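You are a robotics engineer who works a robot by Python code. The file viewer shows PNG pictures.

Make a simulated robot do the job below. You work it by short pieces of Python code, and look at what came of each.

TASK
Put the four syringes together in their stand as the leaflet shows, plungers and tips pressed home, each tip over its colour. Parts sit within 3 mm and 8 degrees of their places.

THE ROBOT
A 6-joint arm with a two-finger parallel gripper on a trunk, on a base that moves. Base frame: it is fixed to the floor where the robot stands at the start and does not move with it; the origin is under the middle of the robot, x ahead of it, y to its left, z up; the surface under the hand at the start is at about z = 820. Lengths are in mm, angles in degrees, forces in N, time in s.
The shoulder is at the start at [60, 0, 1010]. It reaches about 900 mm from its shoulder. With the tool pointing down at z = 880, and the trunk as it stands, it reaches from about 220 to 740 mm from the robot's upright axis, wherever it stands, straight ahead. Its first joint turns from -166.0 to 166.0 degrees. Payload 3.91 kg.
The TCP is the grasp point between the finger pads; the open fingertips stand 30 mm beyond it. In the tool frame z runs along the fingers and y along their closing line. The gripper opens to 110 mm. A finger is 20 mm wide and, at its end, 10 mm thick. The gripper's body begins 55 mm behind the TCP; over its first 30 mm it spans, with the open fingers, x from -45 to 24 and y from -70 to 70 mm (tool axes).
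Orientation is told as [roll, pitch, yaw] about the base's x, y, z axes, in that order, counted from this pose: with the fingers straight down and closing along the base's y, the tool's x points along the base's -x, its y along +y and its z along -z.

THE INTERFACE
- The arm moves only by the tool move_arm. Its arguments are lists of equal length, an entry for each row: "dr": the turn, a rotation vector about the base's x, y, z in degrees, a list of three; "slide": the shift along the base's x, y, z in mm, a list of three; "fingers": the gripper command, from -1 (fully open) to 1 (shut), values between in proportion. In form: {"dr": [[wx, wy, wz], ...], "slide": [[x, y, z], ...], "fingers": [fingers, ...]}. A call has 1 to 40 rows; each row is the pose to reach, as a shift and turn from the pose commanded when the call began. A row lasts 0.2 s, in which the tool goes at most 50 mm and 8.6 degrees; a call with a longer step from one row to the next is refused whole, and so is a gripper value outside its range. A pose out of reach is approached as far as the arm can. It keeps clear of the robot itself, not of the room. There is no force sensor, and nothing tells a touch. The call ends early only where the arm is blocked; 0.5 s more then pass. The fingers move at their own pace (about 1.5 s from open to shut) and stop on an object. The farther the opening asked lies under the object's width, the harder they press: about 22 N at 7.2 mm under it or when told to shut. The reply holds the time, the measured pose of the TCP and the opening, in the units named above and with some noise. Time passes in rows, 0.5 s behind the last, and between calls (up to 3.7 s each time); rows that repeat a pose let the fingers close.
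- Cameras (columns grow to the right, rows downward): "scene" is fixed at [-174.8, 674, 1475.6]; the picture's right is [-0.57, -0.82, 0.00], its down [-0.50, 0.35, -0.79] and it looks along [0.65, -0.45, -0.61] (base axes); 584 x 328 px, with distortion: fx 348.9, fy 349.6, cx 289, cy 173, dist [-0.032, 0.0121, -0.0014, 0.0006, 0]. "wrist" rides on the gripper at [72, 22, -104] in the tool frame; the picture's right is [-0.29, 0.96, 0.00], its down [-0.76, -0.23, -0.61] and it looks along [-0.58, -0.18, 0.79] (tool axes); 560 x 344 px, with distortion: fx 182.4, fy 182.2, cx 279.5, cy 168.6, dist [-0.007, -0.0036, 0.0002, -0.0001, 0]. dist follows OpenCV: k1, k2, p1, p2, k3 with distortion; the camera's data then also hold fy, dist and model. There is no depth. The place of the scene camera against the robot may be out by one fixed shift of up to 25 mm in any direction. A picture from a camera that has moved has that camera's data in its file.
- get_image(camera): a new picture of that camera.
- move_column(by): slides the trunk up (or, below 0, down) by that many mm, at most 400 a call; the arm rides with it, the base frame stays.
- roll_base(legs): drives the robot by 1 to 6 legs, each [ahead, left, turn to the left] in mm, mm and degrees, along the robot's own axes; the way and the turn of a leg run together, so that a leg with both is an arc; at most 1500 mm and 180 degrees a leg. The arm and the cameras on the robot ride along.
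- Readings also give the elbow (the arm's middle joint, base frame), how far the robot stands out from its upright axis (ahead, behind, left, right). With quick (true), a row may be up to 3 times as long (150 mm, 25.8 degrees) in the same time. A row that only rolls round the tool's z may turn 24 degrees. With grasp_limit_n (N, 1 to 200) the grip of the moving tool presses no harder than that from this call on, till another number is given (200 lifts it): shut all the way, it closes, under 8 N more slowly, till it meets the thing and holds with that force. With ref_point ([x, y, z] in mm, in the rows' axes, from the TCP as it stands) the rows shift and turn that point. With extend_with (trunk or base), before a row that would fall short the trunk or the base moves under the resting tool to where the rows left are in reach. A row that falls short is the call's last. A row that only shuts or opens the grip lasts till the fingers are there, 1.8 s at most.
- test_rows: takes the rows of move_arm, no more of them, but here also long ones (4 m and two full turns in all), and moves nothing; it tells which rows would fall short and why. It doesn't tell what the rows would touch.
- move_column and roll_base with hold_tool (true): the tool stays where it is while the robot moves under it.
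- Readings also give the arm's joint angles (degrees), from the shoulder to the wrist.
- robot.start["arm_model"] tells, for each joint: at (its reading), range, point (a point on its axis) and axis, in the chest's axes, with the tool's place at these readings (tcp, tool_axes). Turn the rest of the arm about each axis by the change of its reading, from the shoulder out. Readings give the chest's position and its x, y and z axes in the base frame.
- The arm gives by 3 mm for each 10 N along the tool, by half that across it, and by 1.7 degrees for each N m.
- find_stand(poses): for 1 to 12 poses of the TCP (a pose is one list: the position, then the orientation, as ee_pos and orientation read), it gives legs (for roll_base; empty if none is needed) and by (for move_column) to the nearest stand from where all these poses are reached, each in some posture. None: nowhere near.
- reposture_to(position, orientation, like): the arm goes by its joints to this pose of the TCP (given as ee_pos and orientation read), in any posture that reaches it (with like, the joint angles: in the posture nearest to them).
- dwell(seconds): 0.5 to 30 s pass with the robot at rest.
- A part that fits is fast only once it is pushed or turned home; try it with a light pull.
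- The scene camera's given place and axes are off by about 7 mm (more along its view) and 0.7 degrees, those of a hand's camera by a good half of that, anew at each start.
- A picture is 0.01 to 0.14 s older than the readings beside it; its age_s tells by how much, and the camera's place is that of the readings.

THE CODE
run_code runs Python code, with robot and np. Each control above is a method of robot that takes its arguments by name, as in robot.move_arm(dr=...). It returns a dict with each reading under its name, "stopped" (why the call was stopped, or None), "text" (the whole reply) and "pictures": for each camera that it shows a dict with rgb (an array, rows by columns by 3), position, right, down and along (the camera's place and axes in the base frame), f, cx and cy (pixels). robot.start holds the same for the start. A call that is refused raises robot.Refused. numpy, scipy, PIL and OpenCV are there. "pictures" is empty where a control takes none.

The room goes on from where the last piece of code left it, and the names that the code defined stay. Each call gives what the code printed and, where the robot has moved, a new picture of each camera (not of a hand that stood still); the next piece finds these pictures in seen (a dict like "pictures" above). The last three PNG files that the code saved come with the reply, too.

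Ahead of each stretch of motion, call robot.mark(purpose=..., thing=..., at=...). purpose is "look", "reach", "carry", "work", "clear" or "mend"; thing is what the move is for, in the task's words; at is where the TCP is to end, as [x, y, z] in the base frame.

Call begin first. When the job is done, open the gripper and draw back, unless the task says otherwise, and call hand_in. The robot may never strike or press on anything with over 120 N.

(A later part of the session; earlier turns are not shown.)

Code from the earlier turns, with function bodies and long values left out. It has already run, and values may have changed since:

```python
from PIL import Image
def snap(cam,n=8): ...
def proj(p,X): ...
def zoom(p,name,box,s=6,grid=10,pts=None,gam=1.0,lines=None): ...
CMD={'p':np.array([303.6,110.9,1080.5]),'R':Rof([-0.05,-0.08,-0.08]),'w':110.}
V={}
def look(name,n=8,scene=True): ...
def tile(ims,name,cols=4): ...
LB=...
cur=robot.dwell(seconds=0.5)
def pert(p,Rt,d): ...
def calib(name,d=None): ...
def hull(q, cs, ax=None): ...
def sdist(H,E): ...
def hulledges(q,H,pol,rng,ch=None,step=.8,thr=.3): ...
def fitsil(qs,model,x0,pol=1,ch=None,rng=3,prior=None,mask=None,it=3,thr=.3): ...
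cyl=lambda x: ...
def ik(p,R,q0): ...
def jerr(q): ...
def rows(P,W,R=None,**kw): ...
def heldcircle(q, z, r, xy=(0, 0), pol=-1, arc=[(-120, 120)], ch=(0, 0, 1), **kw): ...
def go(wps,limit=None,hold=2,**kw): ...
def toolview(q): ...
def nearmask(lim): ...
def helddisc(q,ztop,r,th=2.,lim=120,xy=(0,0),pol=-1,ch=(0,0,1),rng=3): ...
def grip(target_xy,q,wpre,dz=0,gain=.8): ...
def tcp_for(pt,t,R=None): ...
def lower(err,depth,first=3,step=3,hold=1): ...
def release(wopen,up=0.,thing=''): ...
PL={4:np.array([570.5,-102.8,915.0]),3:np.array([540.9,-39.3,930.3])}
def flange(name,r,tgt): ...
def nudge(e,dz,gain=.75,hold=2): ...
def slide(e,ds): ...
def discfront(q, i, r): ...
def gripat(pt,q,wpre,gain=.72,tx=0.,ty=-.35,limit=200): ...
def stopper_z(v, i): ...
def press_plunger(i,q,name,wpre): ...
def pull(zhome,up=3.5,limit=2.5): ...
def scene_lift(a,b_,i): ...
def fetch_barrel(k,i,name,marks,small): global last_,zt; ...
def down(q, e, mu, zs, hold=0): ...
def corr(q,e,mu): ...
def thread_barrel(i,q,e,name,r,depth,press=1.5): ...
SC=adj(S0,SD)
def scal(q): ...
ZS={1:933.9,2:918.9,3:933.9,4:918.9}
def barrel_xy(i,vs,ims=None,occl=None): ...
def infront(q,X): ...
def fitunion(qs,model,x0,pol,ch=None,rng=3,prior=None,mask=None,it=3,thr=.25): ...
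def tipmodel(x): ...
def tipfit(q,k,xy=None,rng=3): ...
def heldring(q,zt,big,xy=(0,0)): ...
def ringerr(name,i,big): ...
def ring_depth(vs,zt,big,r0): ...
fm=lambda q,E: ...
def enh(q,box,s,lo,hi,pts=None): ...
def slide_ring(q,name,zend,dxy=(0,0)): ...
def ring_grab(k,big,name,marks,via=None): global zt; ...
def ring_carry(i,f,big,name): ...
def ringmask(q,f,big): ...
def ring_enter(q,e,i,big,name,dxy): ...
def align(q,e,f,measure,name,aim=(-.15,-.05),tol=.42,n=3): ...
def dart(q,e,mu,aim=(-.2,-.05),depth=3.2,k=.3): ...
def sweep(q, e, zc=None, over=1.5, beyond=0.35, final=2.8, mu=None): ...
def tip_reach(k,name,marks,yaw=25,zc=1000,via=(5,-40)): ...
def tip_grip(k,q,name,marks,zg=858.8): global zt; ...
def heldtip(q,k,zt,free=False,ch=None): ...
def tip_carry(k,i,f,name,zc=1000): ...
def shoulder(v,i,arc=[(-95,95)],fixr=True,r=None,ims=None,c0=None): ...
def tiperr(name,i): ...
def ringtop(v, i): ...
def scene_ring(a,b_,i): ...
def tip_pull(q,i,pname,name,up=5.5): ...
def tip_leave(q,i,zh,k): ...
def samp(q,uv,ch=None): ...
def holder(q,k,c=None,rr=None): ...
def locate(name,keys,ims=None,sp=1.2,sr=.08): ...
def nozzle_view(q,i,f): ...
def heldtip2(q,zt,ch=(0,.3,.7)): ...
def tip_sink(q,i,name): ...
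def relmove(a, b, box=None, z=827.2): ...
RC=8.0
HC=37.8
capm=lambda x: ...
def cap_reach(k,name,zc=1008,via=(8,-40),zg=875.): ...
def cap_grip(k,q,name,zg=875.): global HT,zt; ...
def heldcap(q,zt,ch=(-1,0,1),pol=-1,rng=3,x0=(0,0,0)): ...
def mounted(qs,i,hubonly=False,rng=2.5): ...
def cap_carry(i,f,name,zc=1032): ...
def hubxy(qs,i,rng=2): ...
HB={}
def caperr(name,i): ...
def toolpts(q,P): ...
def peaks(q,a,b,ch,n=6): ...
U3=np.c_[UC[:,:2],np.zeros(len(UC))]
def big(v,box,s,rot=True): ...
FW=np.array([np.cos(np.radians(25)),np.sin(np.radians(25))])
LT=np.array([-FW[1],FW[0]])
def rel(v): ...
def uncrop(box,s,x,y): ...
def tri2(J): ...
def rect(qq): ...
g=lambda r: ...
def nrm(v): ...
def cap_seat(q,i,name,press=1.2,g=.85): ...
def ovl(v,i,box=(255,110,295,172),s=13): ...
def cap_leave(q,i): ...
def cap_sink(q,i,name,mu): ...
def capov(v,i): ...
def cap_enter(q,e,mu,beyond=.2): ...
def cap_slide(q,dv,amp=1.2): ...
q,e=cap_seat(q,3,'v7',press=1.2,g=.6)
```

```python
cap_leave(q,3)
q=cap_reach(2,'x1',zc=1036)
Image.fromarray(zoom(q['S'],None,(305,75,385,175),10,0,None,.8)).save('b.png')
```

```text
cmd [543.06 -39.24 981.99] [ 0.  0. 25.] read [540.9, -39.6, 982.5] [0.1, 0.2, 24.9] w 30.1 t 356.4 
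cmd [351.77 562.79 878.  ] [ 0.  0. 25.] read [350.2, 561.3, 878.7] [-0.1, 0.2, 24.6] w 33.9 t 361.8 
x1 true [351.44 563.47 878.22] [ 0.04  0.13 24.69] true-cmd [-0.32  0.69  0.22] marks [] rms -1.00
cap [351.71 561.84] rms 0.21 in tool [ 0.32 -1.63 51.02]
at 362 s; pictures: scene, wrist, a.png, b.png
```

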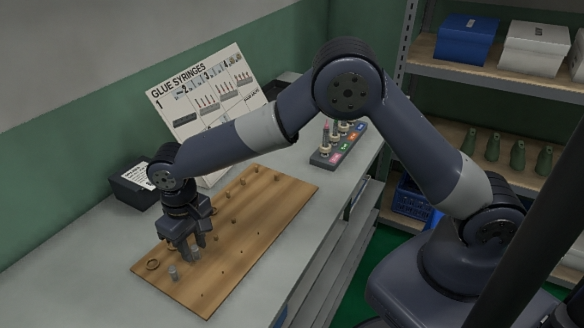

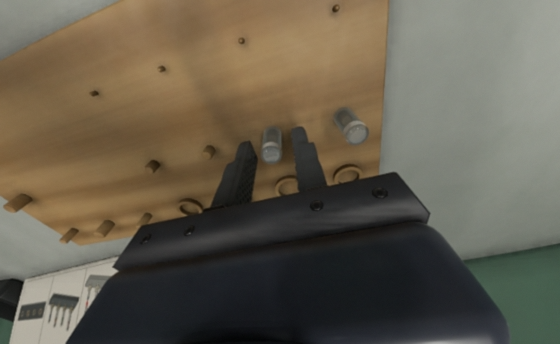

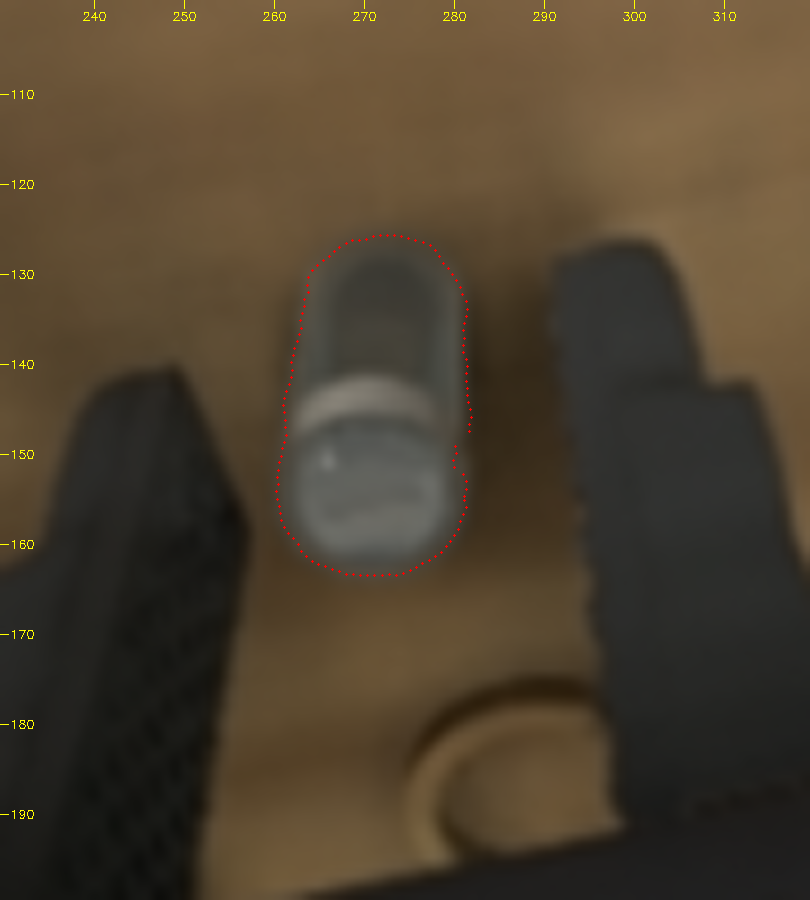

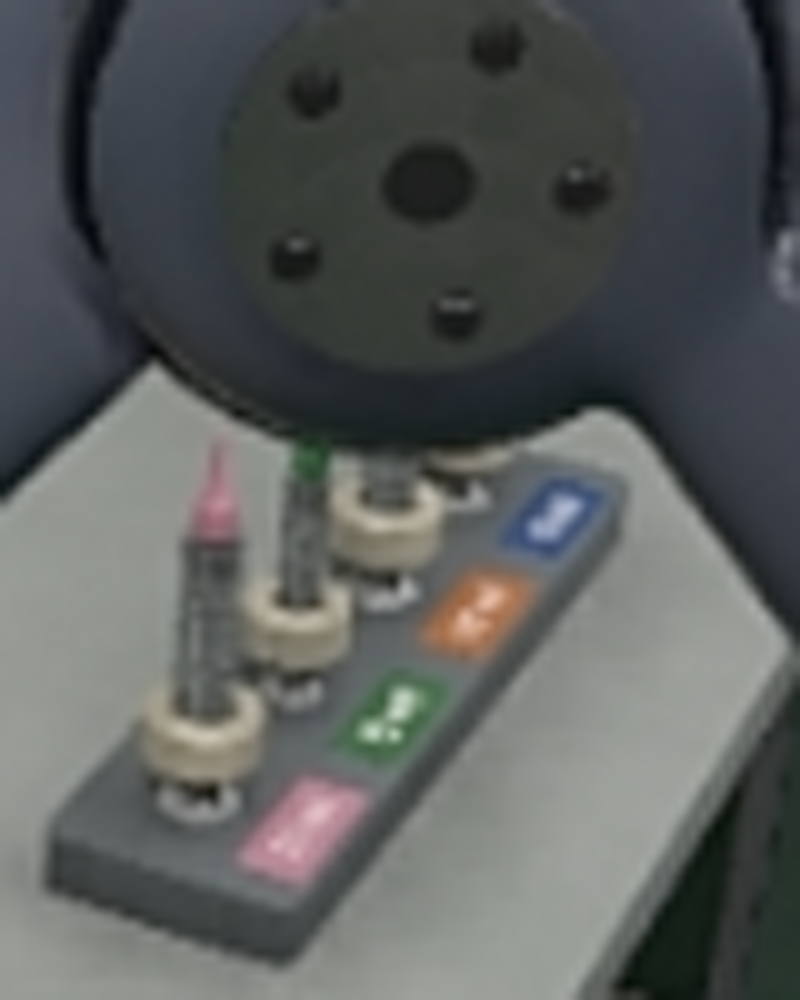

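```python
q=cap_grip(2,q,'x2')
p,d,r=relmove('x1','x2',[(84,84,106,104),(152,60,172,80),(232,32,252,52),(326,3,346,20),(140,156,166,178),(198,142,220,164),(330,105,375,150),(370,20,395,100)])
print(p,d,r);zt=.5*(p[2]+q['tp'][2])-827.2;print(zt)
f=heldcap(q,zt)
assert 14.5<cur['gripper_width']<16.5 and abs(f['t'][0])<4
q=cap_carry(2,f,'x3',zc=1034)
x,Es,er=hubxy([q],2);print(x-PL[2][:2],er)
HT=np.r_[f['t'][0],-.08,zt];HB[2]=x.copy()
print(peaks(q,(273.5,140),(272.7,172),(.6,.4,0)))
tile([enh(V['x2'],(250,100,300,175),10,0,130,f['E']),capov('x3',2),enh(q,(170,100,250,180),9,10,150)],'a.png')
```

```text
cmd [352.38 561.75 874.84] [ 0.  0. 25.] read [351.7, 560.6, 876.0] [0.1, 0.0, 24.8] w 15.6 t 363.4 
x2 true [352.   561.4  875.47] [ 0.1  -0.01 24.78] true-cmd [-0.38 -0.35  0.63] marks [] rms -1.00
zt 48.27048932858929
[352.64 562.56 875.53] [ 0.64  1.16  0.06  0.06 -0.01 -0.06] 0.55510354
48.2984188576404
  cap [ 1.24 -0.06] lean -0.52 rms 0.08 47
cmd [ 513.02   25.53 1004.8 ] [ 0.  0. 25.] read [510.1, 24.6, 1004.0] [0.1, 0.0, 24.8] w 15.6 t 368.1 
x3 true [ 511.53   24.24 1004.01] [ 0.14 -0.02 24.79] true-cmd [-1.5  -1.29 -0.79] marks ['Lpink', 'Lgreen', 'Lor', 'Lblue'] rms 0.15
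[ 0.6  -0.12] 0.09184582505714389
140.3(-3) 142.3(+16) 145.8(-11) 148.1(+6) 152.1(+3) 160.3(-11) 162.4(-11) 164.5(+35)
x3 cap bottom [264.76 125.48] [281.87 141.07] cap top [261.7  146.83] [282.53 164.27]
   hub bottom [268.81 114.51] [279.04 124.3 ] hub top [268.45 117.7 ] [279.07 127.74]
at 368 s; pictures: scene, wrist
```

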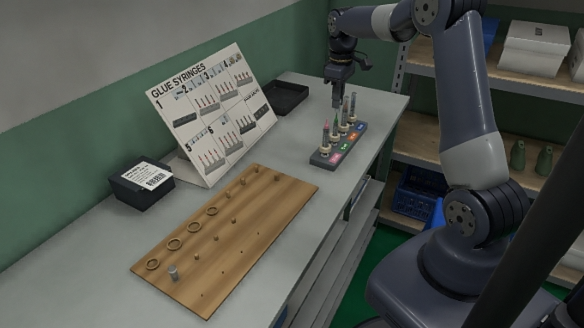

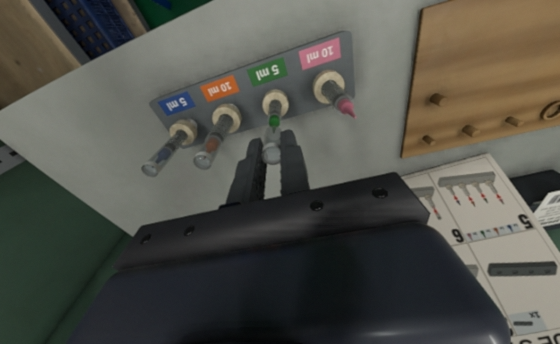

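```python
HB[2]=PL[2][:2]+[.4,-.15]
q,e=cap_sink(q,2,'x4',[-1.2,-.35])
rel('x4')
tile([enh(q,(258,112,292,170),14,10,150),capov('x4',2)],'c.png')
```

```text
[-1.2   0.   27.81]
cmd [514.    24.82 978.5 ] [ 0.  0. 25.] read [512.7, 23.2, 977.3] [0.2, 0.0, 24.8] w 15.6 t 369.7 
x4 true [512.92  24.49 977.33] [ 0.13  0.01 24.83] true-cmd [-1.08 -0.34 -1.17] marks ['Lpink', 'Lgreen', 'Lor', 'Lblue'] rms 0.12
  mouth against the hub top [0.18 0.23 1.13]
x4  vert 117.9(-8) 121.2(+16) 123.3(-19) 125.5(+10) 127.7(-4) 130.8(-2) 139.3(+2) 142.2(+29) 145.5(-8)
  row 126.5 265.4(+10) 267.6(-19) 270.0(+3) 272.3(+2) 276.7(-3) 279.2(+19) 281.6(-3)
  row 131 264.4(+3) 267.3(-15) 278.9(+10) 283.0(-9)
  row 134 263.4(-2) 267.0(-15) 278.2(+5) 280.2(-9)
  row 141 262.4(+10) 264.4(-9) 268.6(+4) 271.1(-11) 274.5(+17) 276.8(-2) 279.8(-16)
x4 cap bottom [264.76 125.48] [281.87 141.07] cap top [261.7  146.83] [282.53 164.27]
   hub bottom [267.58 123.17] [279.09 133.84] hub top [267.12 127.16] [279.12 138.12]
at 370 s; pictures: scene, wrist, c.png
```

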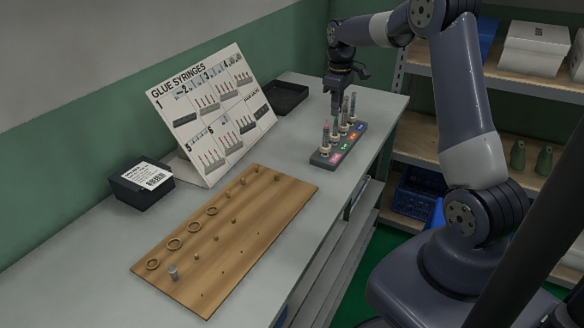

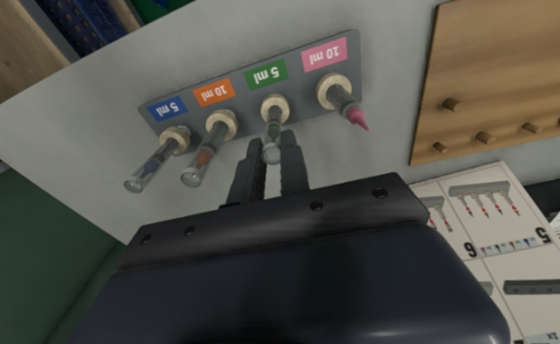

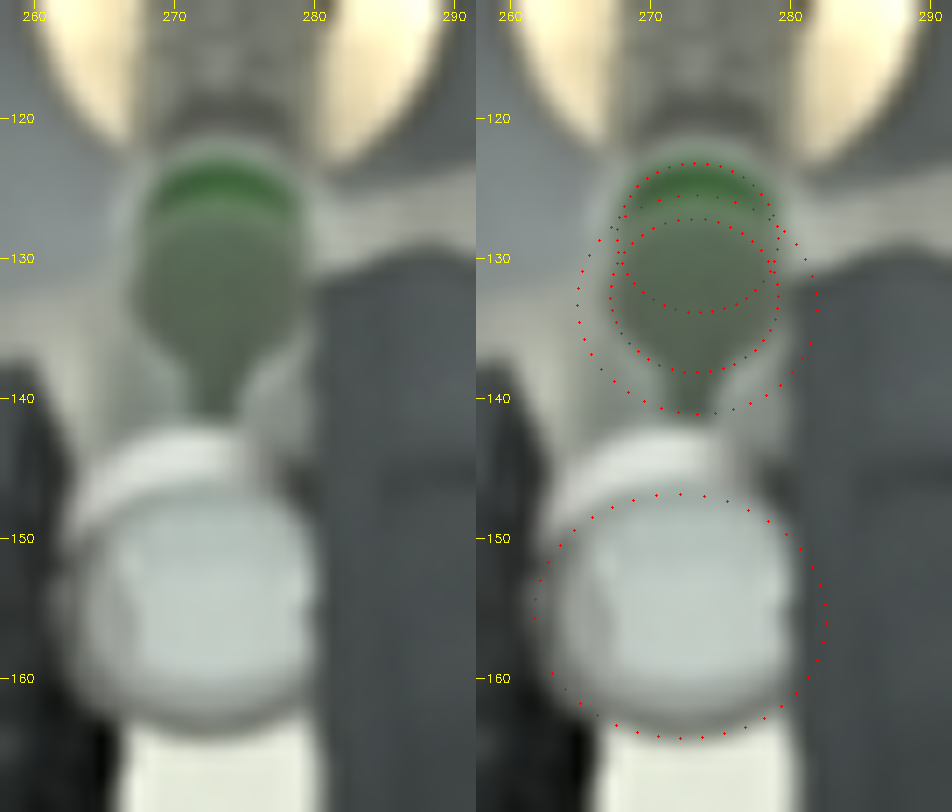

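```python
b=CMD['p'][:2]+[-.08,-.14]
rows([np.r_[b,z] for z in(977.2,975.8,974.)],[0]*3)
q,e=caperr('x5',2)
rel('x5')
if e[2]<-1.7:
    q,e=cap_seat(q,2,'x6',press=1.0,g=.5)
    tile([enh(V['x5'],(255,110,295,172),13,20,150),enh(q,(255,110,295,172),13,20,150),ovl('x6',2)],'d.png')
else: tile([enh(V['x4'],(258,112,292,170),14,10,150),enh(q,(258,112,292,170),14,10,150),capov('x5',2)],'d.png')
```

```text
cmd [513.92  24.68 974.  ] [ 0.  0. 25.] read [511.7, 23.0, 973.3] [0.2, 0.0, 24.8] w 15.6 t 370.6 
x5 true [513.29  23.66 974.22] [ 0.17 -0.1  24.78] true-cmd [-0.63 -1.03  0.22] marks ['Lpink', 'Lgreen', 'Lor', 'Lblue'] rms 0.19
  mouth against the hub top [ 0.61 -0.53 -1.98]
x5  vert 118.5(-9) 122.3(+17) 124.3(-16) 126.0(+6) 127.8(-4) 142.2(+30) 145.5(-15)
  row 126.5 266.4(+8) 268.5(-14) 279.3(+10) 281.7(-5) 283.4(+3)
  row 131 264.7(+3) 267.5(-15) 279.2(+6) 283.0(-8)
  row 134 264.3(-5) 267.4(-17) 280.2(-5)
  row 141 262.4(+9) 264.2(-8) 268.9(+3) 270.9(-10) 275.5(+18) 277.6(-2) 279.9(-15)
cmd [513.42  25.02 965.9 ] [ 0.  0. 25.] read [511.3, 24.9, 966.3] [0.1, 0.0, 24.8] w 15.6 t 371.5 
x6 true [512.67  24.47 966.65] [ 0.13 -0.14 24.8 ] true-cmd [-0.75 -0.56  0.76] marks ['Lpink', 'Lgreen', 'Lor', 'Lblue'] rms 0.13
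  mouth against the hub top [ 0.04  0.27 -9.55]
mouth above shoulder -0.55 off axis [0.44 0.12]
at 371 s; pictures: scene, wrist, d.png
```

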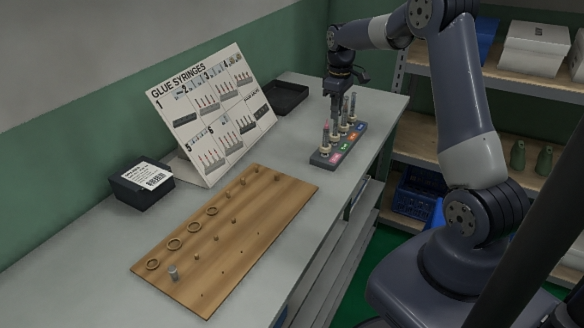

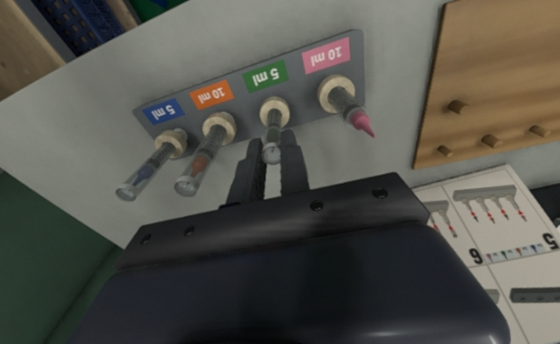

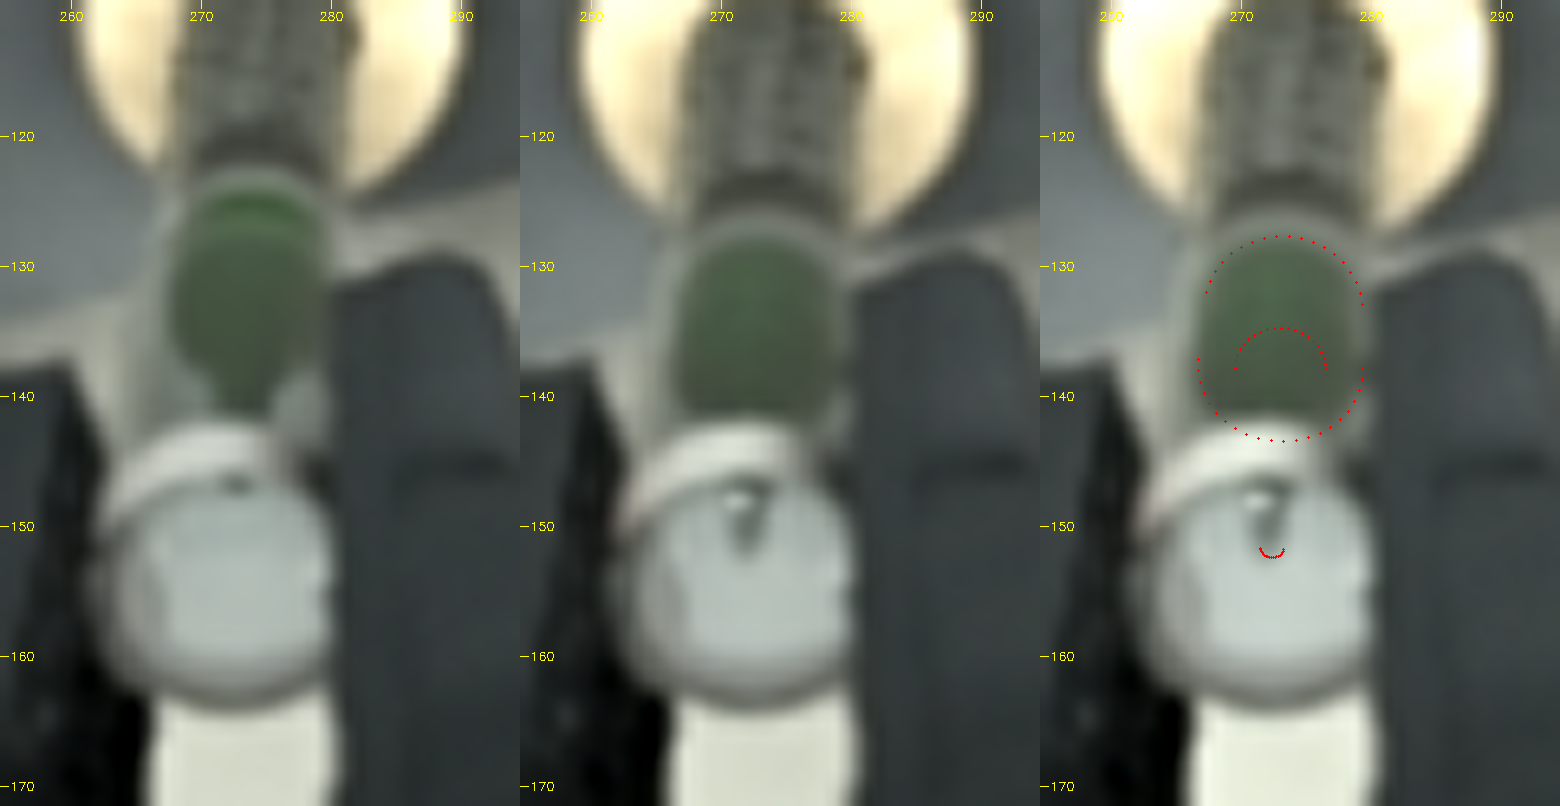

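```python
cap_leave(q,2)
q=cap_reach(1,'y1',zc=1026)
```

```text
cmd [513.24  24.98 966.65] [ 0.  0. 25.] read [511.5, 25.4, 966.6] [0.2, 0.1, 24.7] w 29.9 t 372.5 
cmd [325.78 622.64 878.  ] [ 0.  0. 25.] read [323.1, 622.4, 876.0] [0.2, 0.3, 25.1] w 33.8 t 377.6 
y1 true [323.88 622.01 876.81] [ 0.02  0.3  25.15] true-cmd [-1.89 -0.63 -1.19] marks [] rms -1.00
cap [324.6  619.92] rms 0.28 in tool [-0.02 -2.22 49.61]
at 378 s; pictures: scene, wrist, a.png
```

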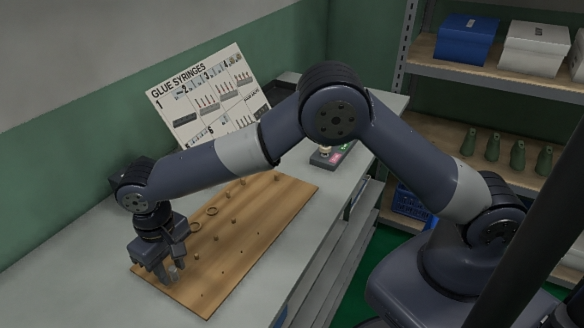

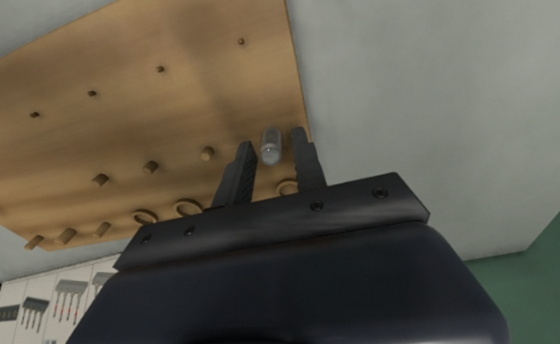

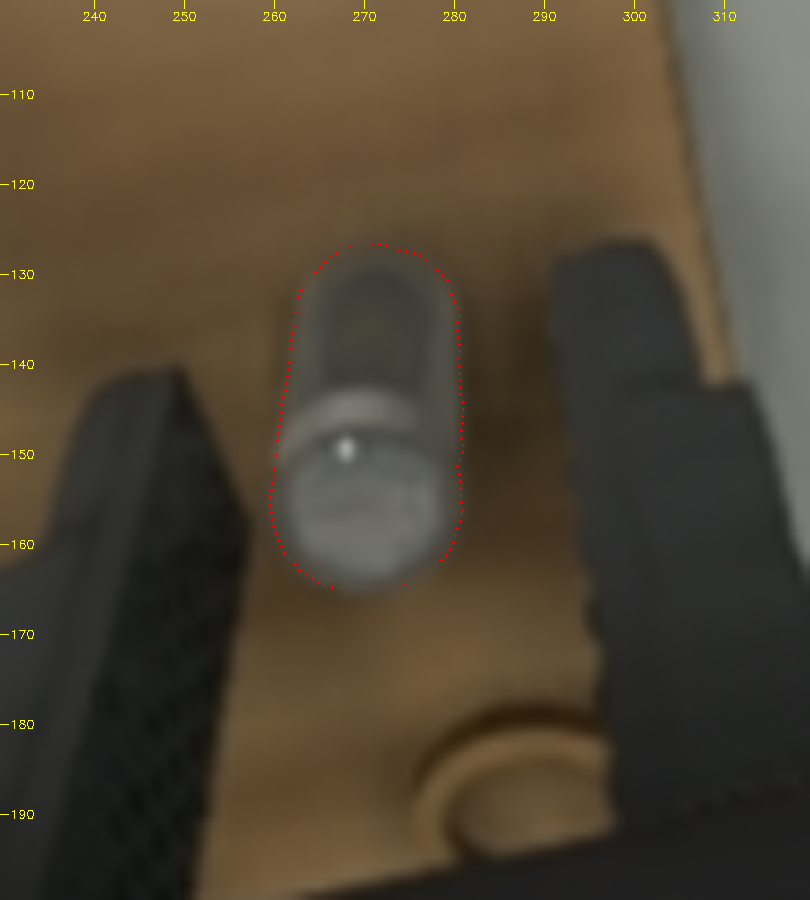

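```python
q=cap_grip(1,q,'y2')
p,d,r=relmove('y1','y2',[(82,84,104,104),(150,60,172,80),(232,32,252,52),(26,105,46,125),(140,156,166,178),(196,142,220,164),(88,168,112,190),(275,5,305,100)])
print(p,d,r);zt=.5*(p[2]+q['tp'][2])-827.2;print(zt)
f=heldcap(q,zt)
assert 14.5<cur['gripper_width']<16.5 and abs(f['t'][0])<4
q=cap_carry(1,f,'y3',zc=1044)
x,Es,er=hubxy([q],1);print(x-PL[1][:2],er)
for v in('x3','x4','x6','v3','v6'):
    x_,_,er=hubxy([V[v]],1);print(v,x_-PL[1][:2],er)
HT=np.r_[f['t'][0],-.08,zt];HB[1]=x.copy()
print(peaks(q,(273.5,140),(272.7,172),(.6,.4,0)))
tile([enh(V['y2'],(250,100,300,175),10,0,130,f['E']),capov('y3',1)],'e.png')
```

```text
cmd [326.29 620.68 875.83] [ 0.  0. 25.] read [324.9, 619.2, 875.9] [0.3, 0.1, 25.0] w 15.6 t 379.2 
y2 true [324.5  620.08 876.3 ] [ 0.26  0.   25.11] true-cmd [-1.79 -0.59  0.47] marks [] rms -1.00
zt 49.097728228251526
[324.71 619.07 876.31] [ 0.21 -1.02  0.01 -0.14 -0.04  0.03] 0.47850883
49.103542703555036
  cap [0.22 0.03] lean -0.75 rms 0.09 45
cmd [ 482.69   88.72 1020.6 ] [ 0.  0. 25.] read [481.6, 88.4, 1019.3] [0.0, 0.1, 25.2] w 15.6 t 383.3 
y3 true [ 483.03   88.58 1019.42] [-0.08  0.12 25.15] true-cmd [ 0.34 -0.15 -1.18] marks ['Lpink', 'Lgreen', 'Lor', 'Lblue'] rms 0.22
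[0.09 0.27] 0.09797222225081902
x3 [-0.08  0.79] 0.11026839532302346
x4 [-0.11  0.69] 0.11623368705503094
x6 [-0.28  0.66] 0.19895497620076186
v3 [-0.24  0.79] 0.10998702580870591
v6 [-0.19  0.68] 0.19616066528579876
140.5(-8) 142.9(+10) 146.4(-9) 148.1(+5) 149.0(+5) 151.9(+3) 160.4(-10) 163.0(-13) 164.9(+30)
y3 cap bottom [265.17 126.12] [282.17 141.57] cap top [262.23 147.42] [282.88 164.67]
   hub bottom [268.86 112.8 ] [279.13 122.68] hub top [268.47 115.93] [279.12 126.07]
at 383 s; pictures: scene, wrist, e.png
```

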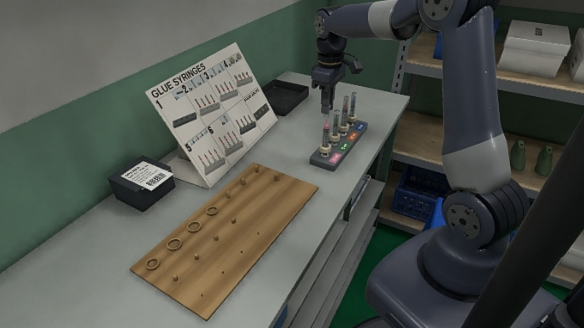

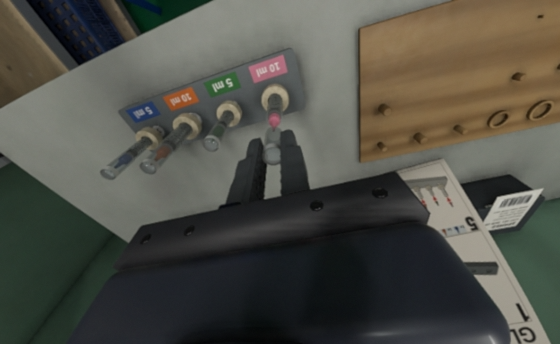

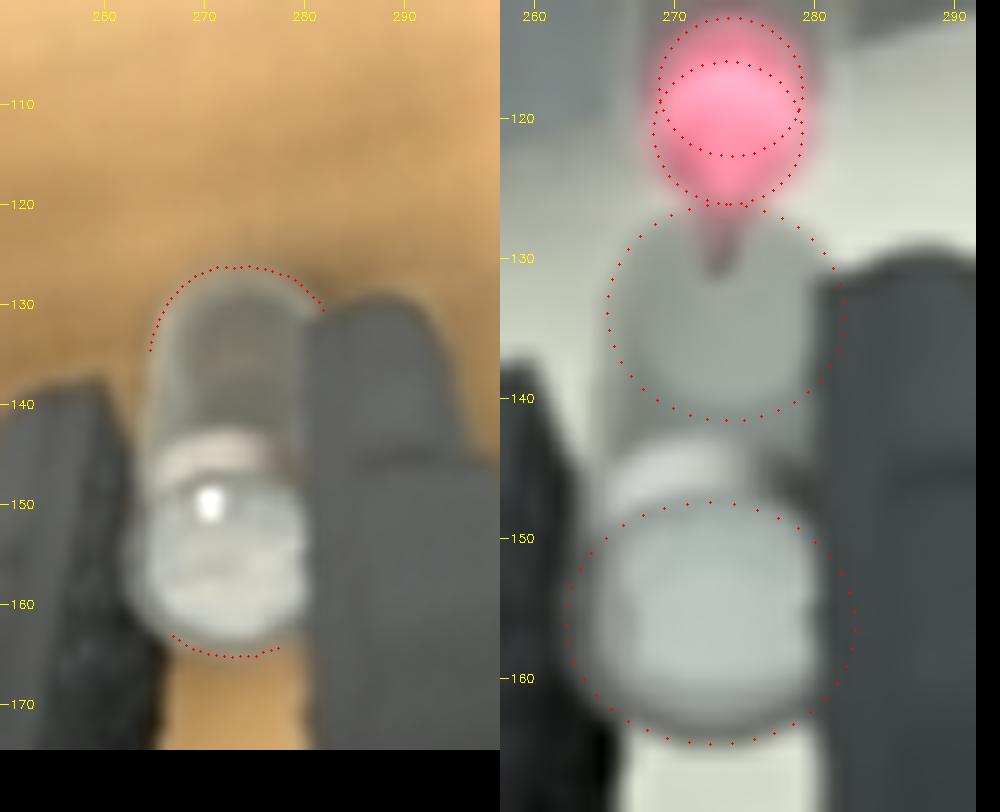

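```python
zt=48.7;f=heldcap(V['y2'],zt);HT=np.r_[f['t'][0],-.08,zt];HB[1]=PL[1][:2]+[.05,.35]
q,e=cap_sink(q,1,'y4',[-.6,-.1])
rel('y4')
tile([enh(q,(258,112,292,170),14,10,150),capov('y4',1)],'c.png')
```

```text
cap [0.38 0.09] lean -0.57 rms 0.10 45
[ 1.15  0.57 27.82]
cmd [482.25  88.12 993.9 ] [ 0.  0. 25.] read [480.1, 87.7, 994.6] [0.0, 0.1, 25.2] w 15.6 t 384.8 
y4 true [480.62  88.39 994.6 ] [-0.03  0.08 25.13] true-cmd [-1.62  0.27  0.7 ] marks ['Lpink', 'Lgreen', 'Lor', 'Lblue'] rms 0.16
  mouth against the hub top [-1.25  0.44  3.  ]
y4  vert 117.9(-10) 120.7(+16) 123.0(-3) 124.5(+11) 127.6(-7) 131.5(-2) 139.4(+3) 142.8(+18) 145.7(-2)
  row 126.5 263.8(+7) 265.6(-9) 268.4(+4) 274.7(-4) 277.7(-2) 280.3(+12) 283.1(+6)
  row 131 263.1(+2) 266.6(-10) 278.3(+6) 280.4(-2) 283.1(-12)
  row 134 264.7(-7) 266.6(-15) 278.2(+4) 280.2(-14)
  row 141 262.4(+12) 264.0(-11) 270.4(-8) 274.5(+16) 276.8(-3) 279.9(-17)
y4 cap bottom [265.09 126.14] [282.12 141.62] cap top [262.12 147.51] [282.83 164.8 ]
   hub bottom [267.63 124.36] [278.95 134.81] hub top [267.16 128.32] [278.95 139.05]
at 385 s; pictures: scene, wrist, c.png
```

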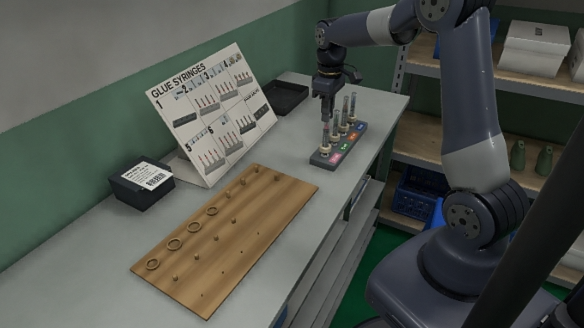

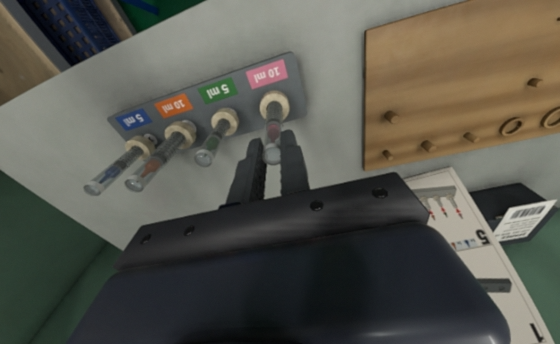

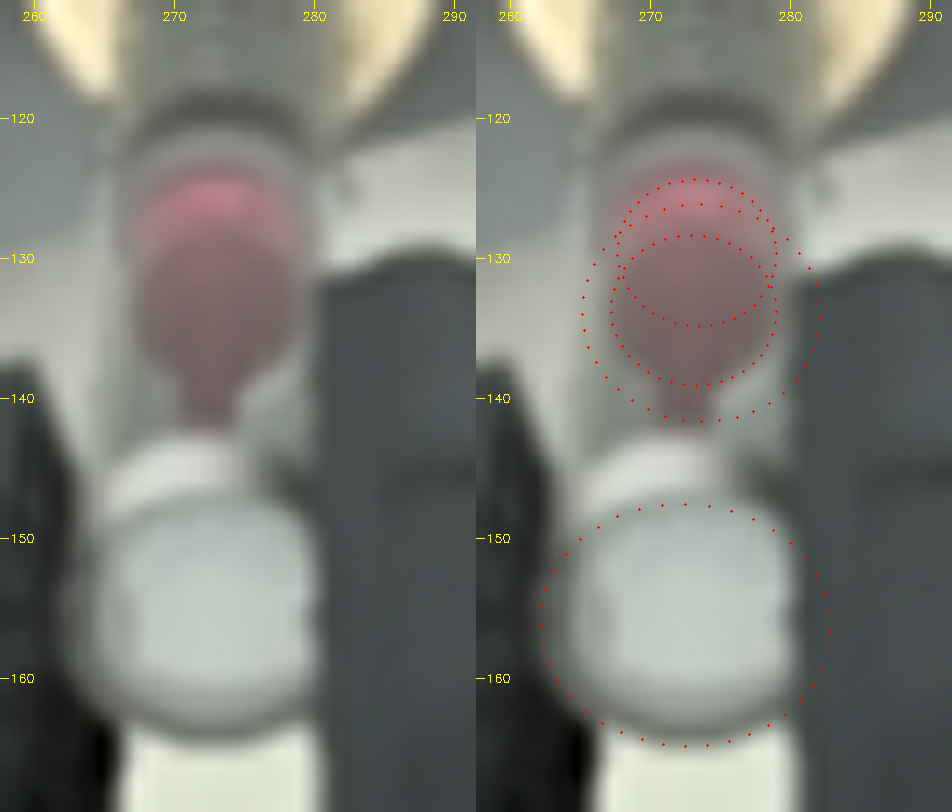

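```python
d=np.array([1.21,-.81])+[-.17,.15];b=CMD['p'][:2].copy();zc=q['tp'][2]-e[2]
rows([np.r_[b+d*s,zc+h] for s,h in((.65,1.9),(1,1.2),(1,.1),(1,-1.),(1,-2.7))],[0]*5)
q,e=caperr('y5',1)
rel('y5')
if e[2]<-1.7:
    q,e=cap_seat(q,1,'y6',press=1.0,g=.5)
    tile([enh(V['y5'],(255,110,295,172),13,20,150),enh(q,(255,110,295,172),13,20,150),ovl('y6',1)],'d.png')
else: tile([enh(V['y4'],(258,112,292,170),14,10,150),enh(q,(258,112,292,170),14,10,150),capov('y5',1)],'d.png')
```

```text
cmd [483.29  87.46 988.9 ] [ 0.  0. 25.] read [481.1, 85.6, 989.0] [0.0, 0.1, 25.2] w 15.6 t 386.2 
y5 true [482.36  86.87 988.82] [-0.15  0.07 25.13] true-cmd [-0.93 -0.59 -0.08] marks ['Lpink', 'Lgreen', 'Lor', 'Lblue'] rms 0.11
  mouth against the hub top [ 0.55 -1.17 -2.78]
y5  vert 118.5(-15) 121.6(+18) 123.9(-5) 125.7(+6) 127.9(-4) 129.3(-4) 133.6(-2) 138.3(-2) 142.8(+20) 145.7(-3)
  row 126.5 265.4(+8) 267.6(-10) 269.7(-2) 273.2(+3) 274.9(-3) 278.0(-3) 279.8(+3) 282.5(+17)
  row 131 262.6(+2) 264.3(+2) 267.3(-10) 278.4(+3) 280.7(-6) 283.4(-7)
  row 134 264.7(-6) 267.5(-11) 279.8(-10)
  row 141 262.4(+11) 264.1(-9) 266.0(-7) 269.2(+2) 271.5(-7) 274.2(-3) 276.5(+14) 279.9(-18)
cmd [482.99  87.87 981.3 ] [ 0.  0. 25.] read [481.0, 87.3, 983.9] [0.0, 0.1, 25.2] w 15.6 t 387.1 
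y6 true [482.68  87.36 982.48] [-0.11  0.11 25.14] true-cmd [-0.31 -0.51  1.18] marks ['Lpink', 'Lgreen', 'Lor', 'Lblue'] rms 0.11
  mouth against the hub top [ 0.82 -0.67 -9.12]
mouth above shoulder -0.12 off axis [ 0.87 -0.32]
at 387 s; pictures: scene, wrist, d.png
```

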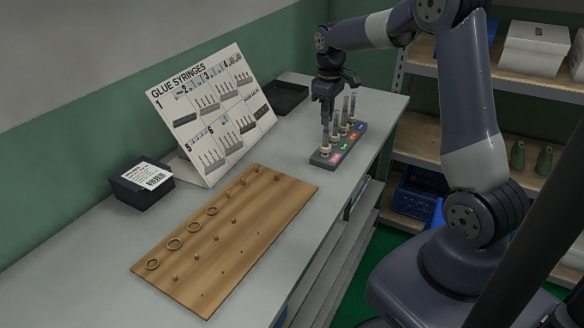

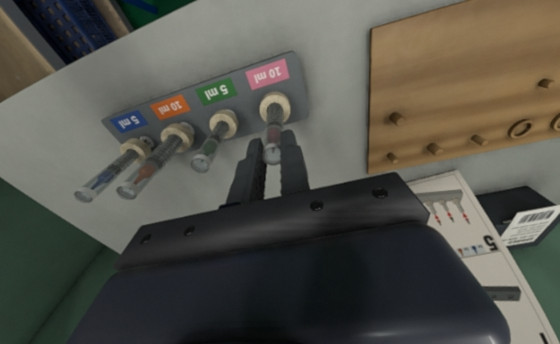

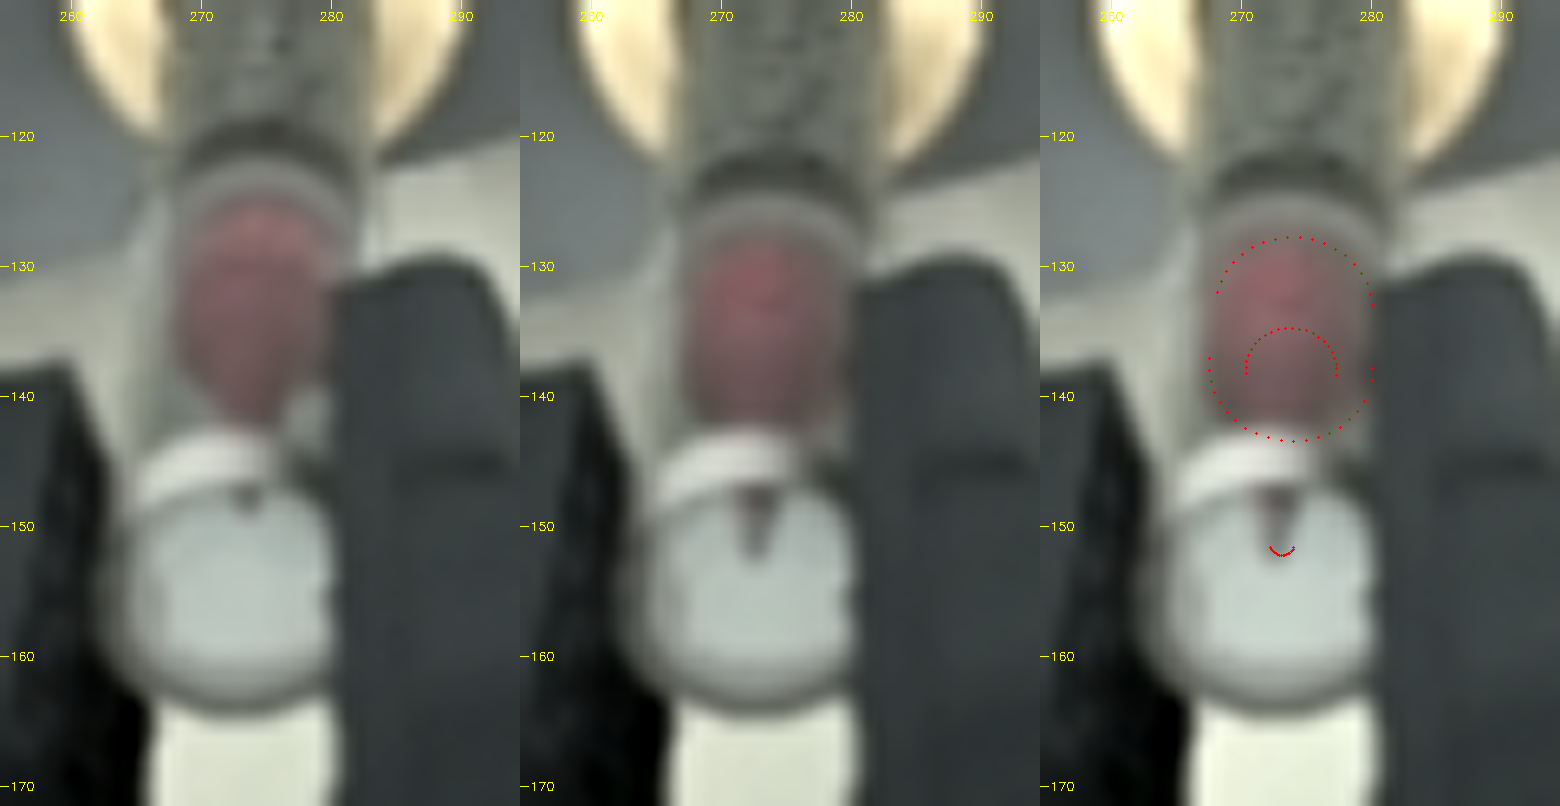

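```python
cap_leave(q,1)
p=CMD['p'].copy();T=np.array([p[0]-28,p[1]+60,1085.])
robot.mark(purpose='clear',thing='cap',at=list(T))
go([[p[0],p[1],1040],T],w=100,blend=22,v=200,wspan=(.3,1.),rpy=[0,0,25],hold=2)
look('z1',n=24);q=locate('z1',list(LB))
def full(qq,i):
    c=PL[i][:2];H=[hull(qq,[(np.r_[c,ZS[i]],RC),(np.r_[c,ZS[i]+HC],RC)])[::2]]
    H+=[proj(qq,np.r_[c,ZS[i]+32]),proj(qq,np.r_[c,872.6]+(18.6 if i in(1,3) else 16.8)*U3[::3])]
    return np.concatenate(H)
pts=np.concatenate([full(q,i) for i in range(1,5)]);lo=pts.min(0)-14;hi=pts.max(0)+14;box=(int(lo[0]),max(0,int(lo[1])-25),int(hi[0]),int(hi[1]))
tile([enh(q,box,9,10,170),enh(q,box,9,10,170,pts)],'f.png',1)
S=snap('scene',24);Image.fromarray(zoom(S,None,(305,80,385,175),12,0,None,.8)).save('g.png')
```

```text
cmd [482.64  88.   982.48] [ 0.  0. 25.] read [480.7, 86.4, 982.3] [0.0, 0.2, 25.2] w 30.0 t 388.2 
cmd [ 454.64  148.   1085.  ] [ 0.  0. 25.] read [452.2, 146.0, 1086.1] [0.1, 0.4, 25.1] w 100.4 t 389.9 
z1 true [ 453.28  145.9  1086.71] [ 0.09  0.37 25.12] true-cmd [-1.36 -2.1   1.71] marks ['Lpink', 'Lgreen', 'Lor', 'Lblue'] rms 0.32
at 390 s; pictures: scene, wrist, g.png
```

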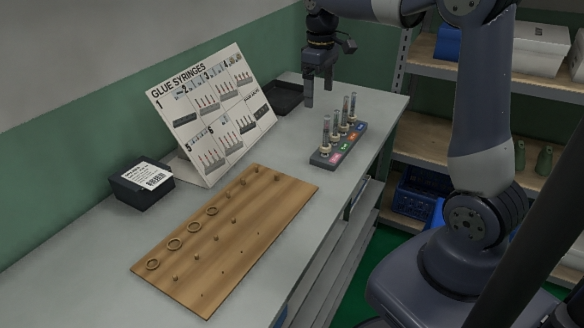

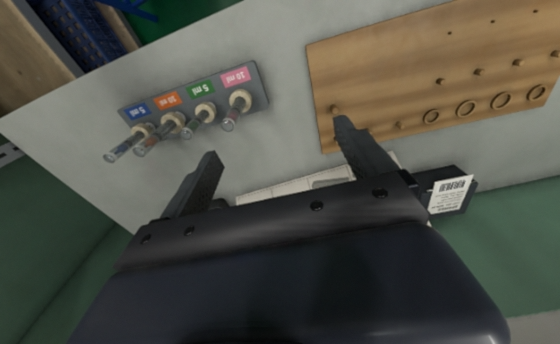

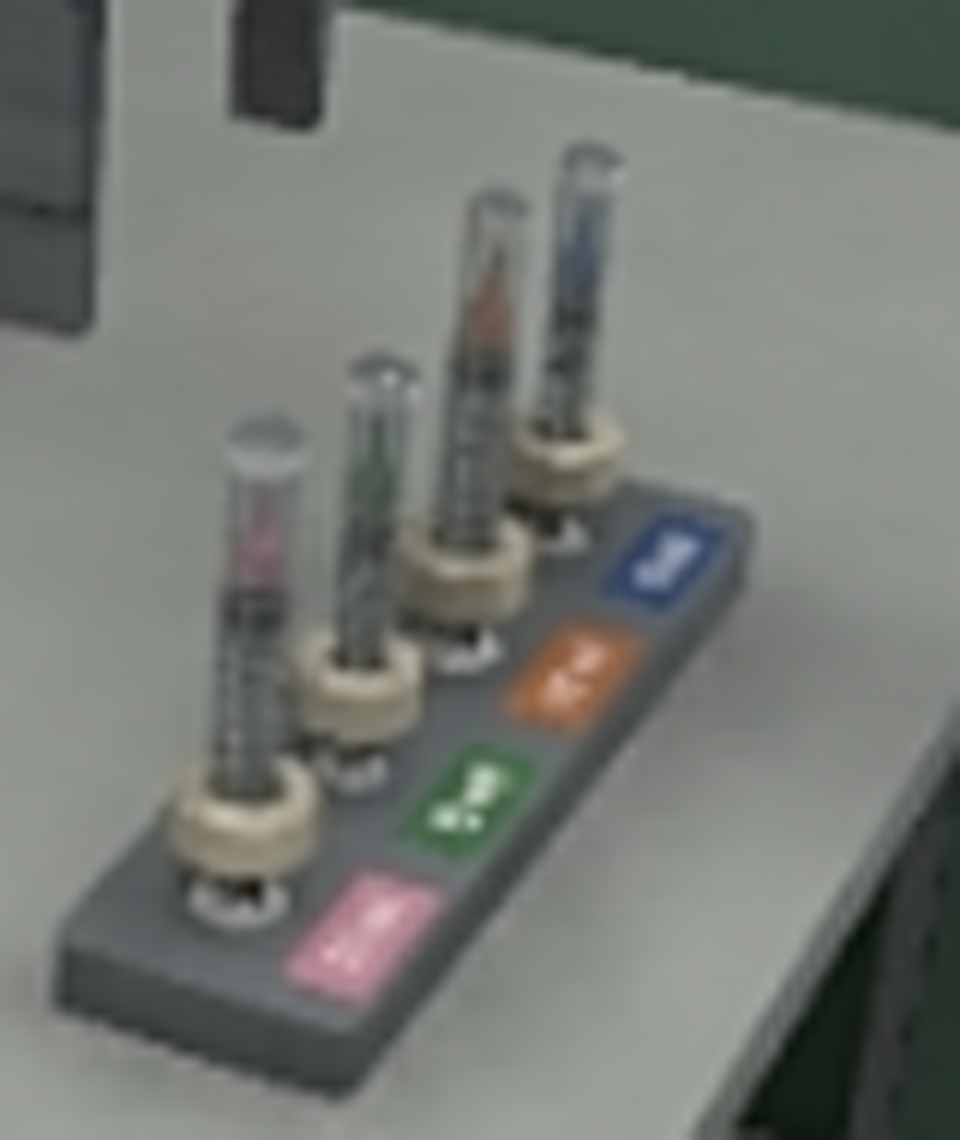

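```python
im=enh(q,box,7,10,170,pts);Image.fromarray(im).save('h1.png');print(im.shape)
qq=V['y6'];p2=np.concatenate([full(qq,i) for i in(2,3,4)]);Image.fromarray(enh(qq,(65,100,250,210),7,10,170,p2)).save('h2.png')
Sq=dict(S);Sq.update({k:SC[k] for k in('position','right','down','along')});p3=np.concatenate([full(Sq,i) for i in range(1,5)])
Image.fromarray(enh(Sq,(310,85,375,170),12,10,170,p3)).save('h3.png')
print([np.round(ringtop('z1',i),1) for i in range(1,5)])
```

```text
(875, 1246, 3)
[array([872.1,  18.7]), array([872.7,  16.9]), array([872.8,  18.5]), array([871.4,  15.3])]
at 390 s; pictures: h1.png, h2.png, h3.png
```

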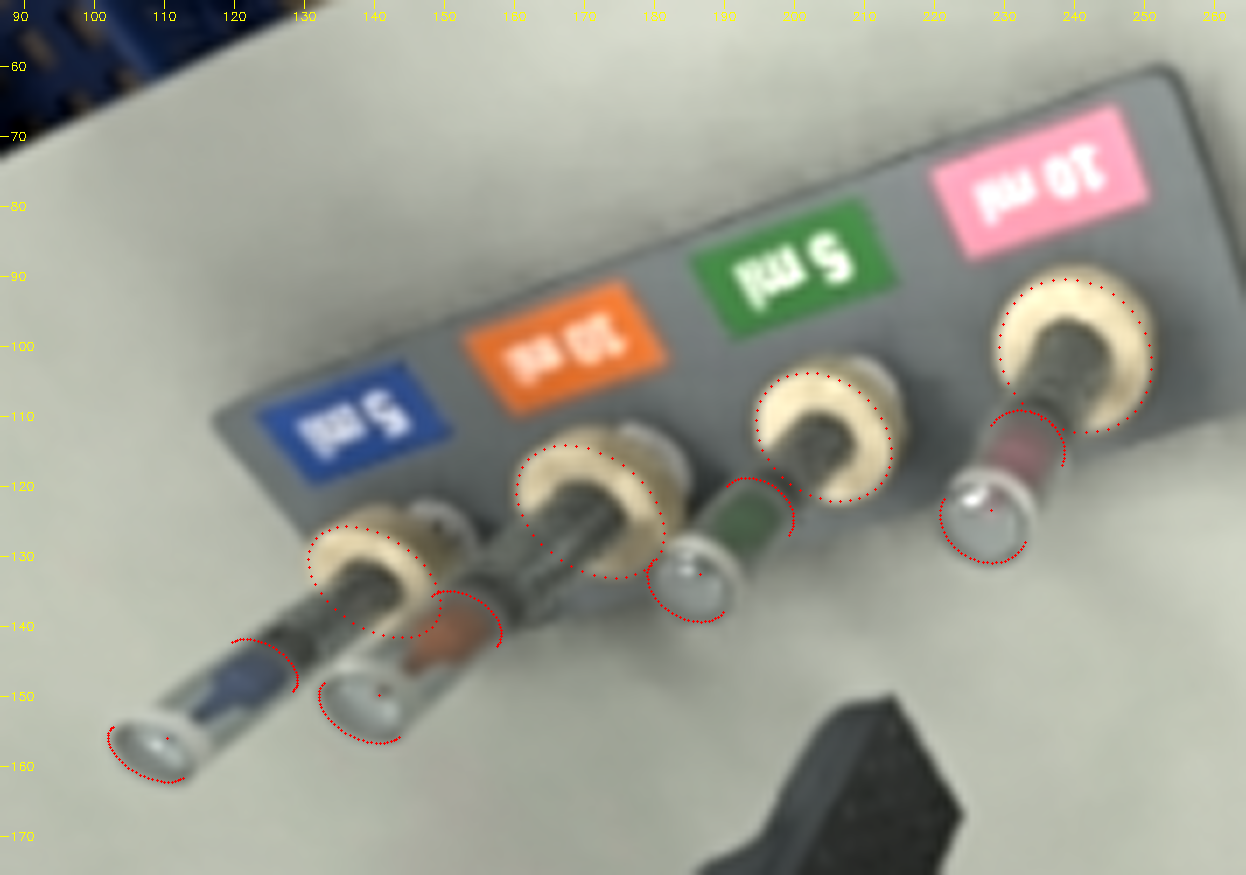

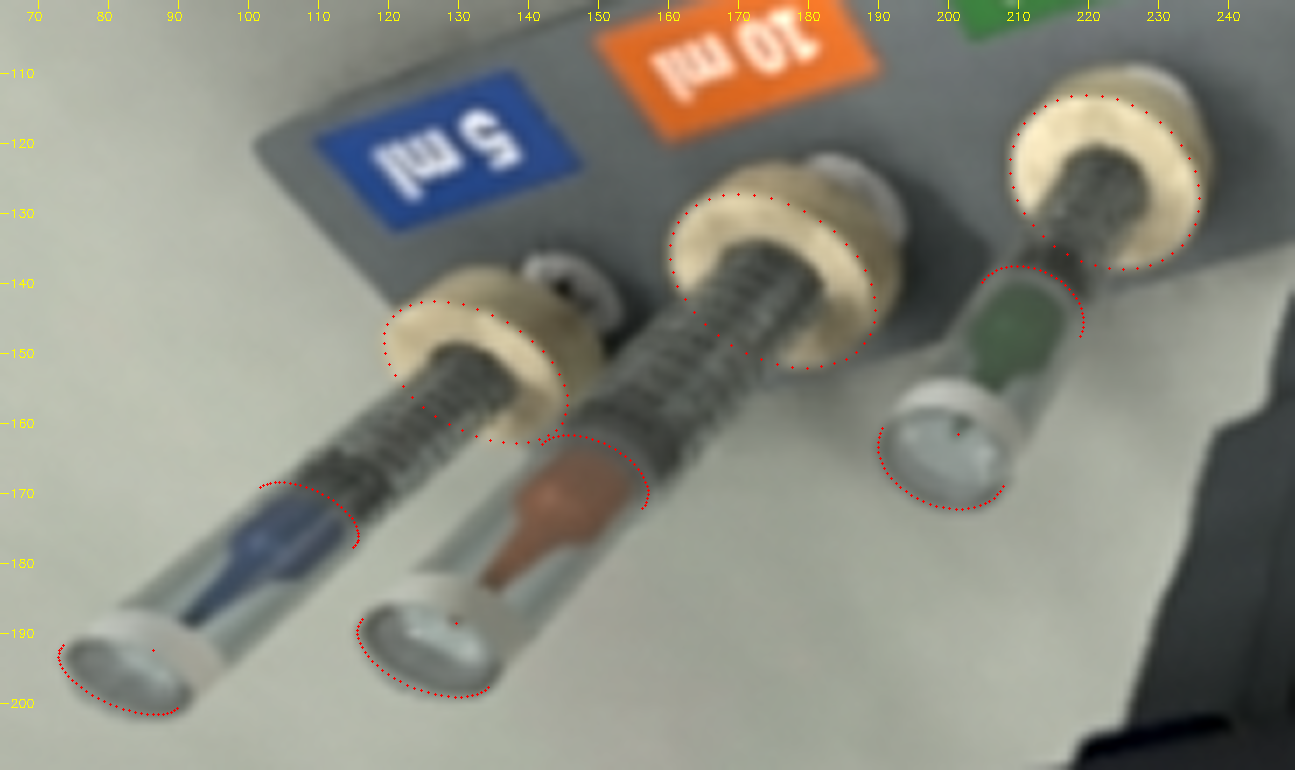

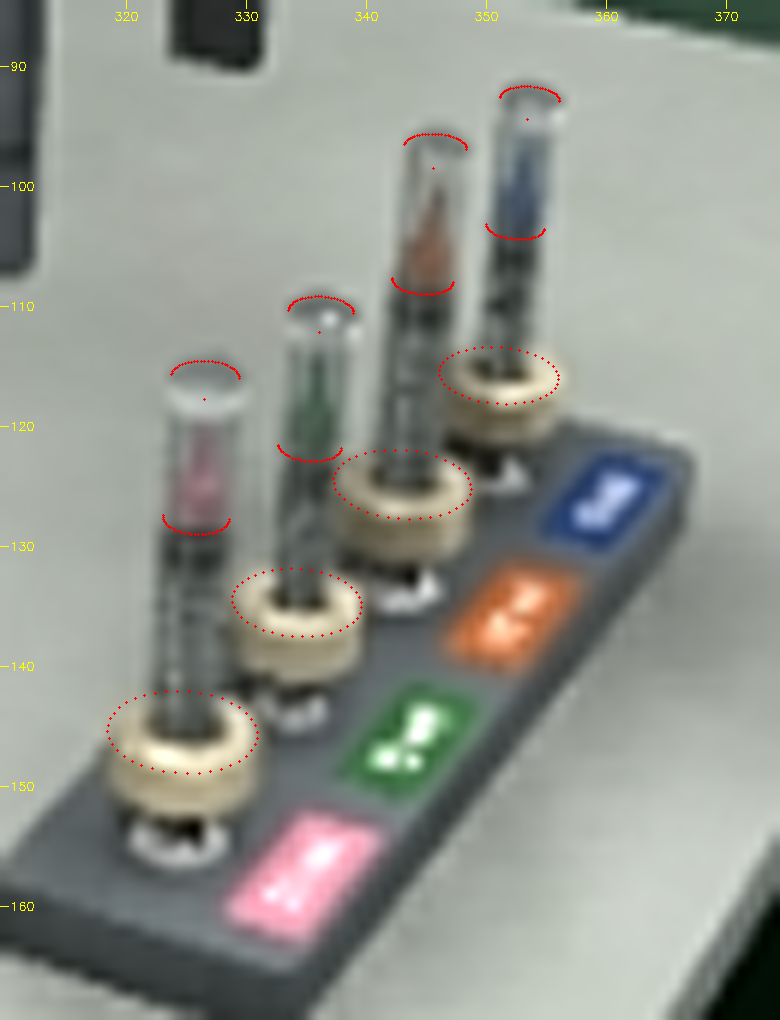

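Request:
hand_in()

```text
Handed in.
```

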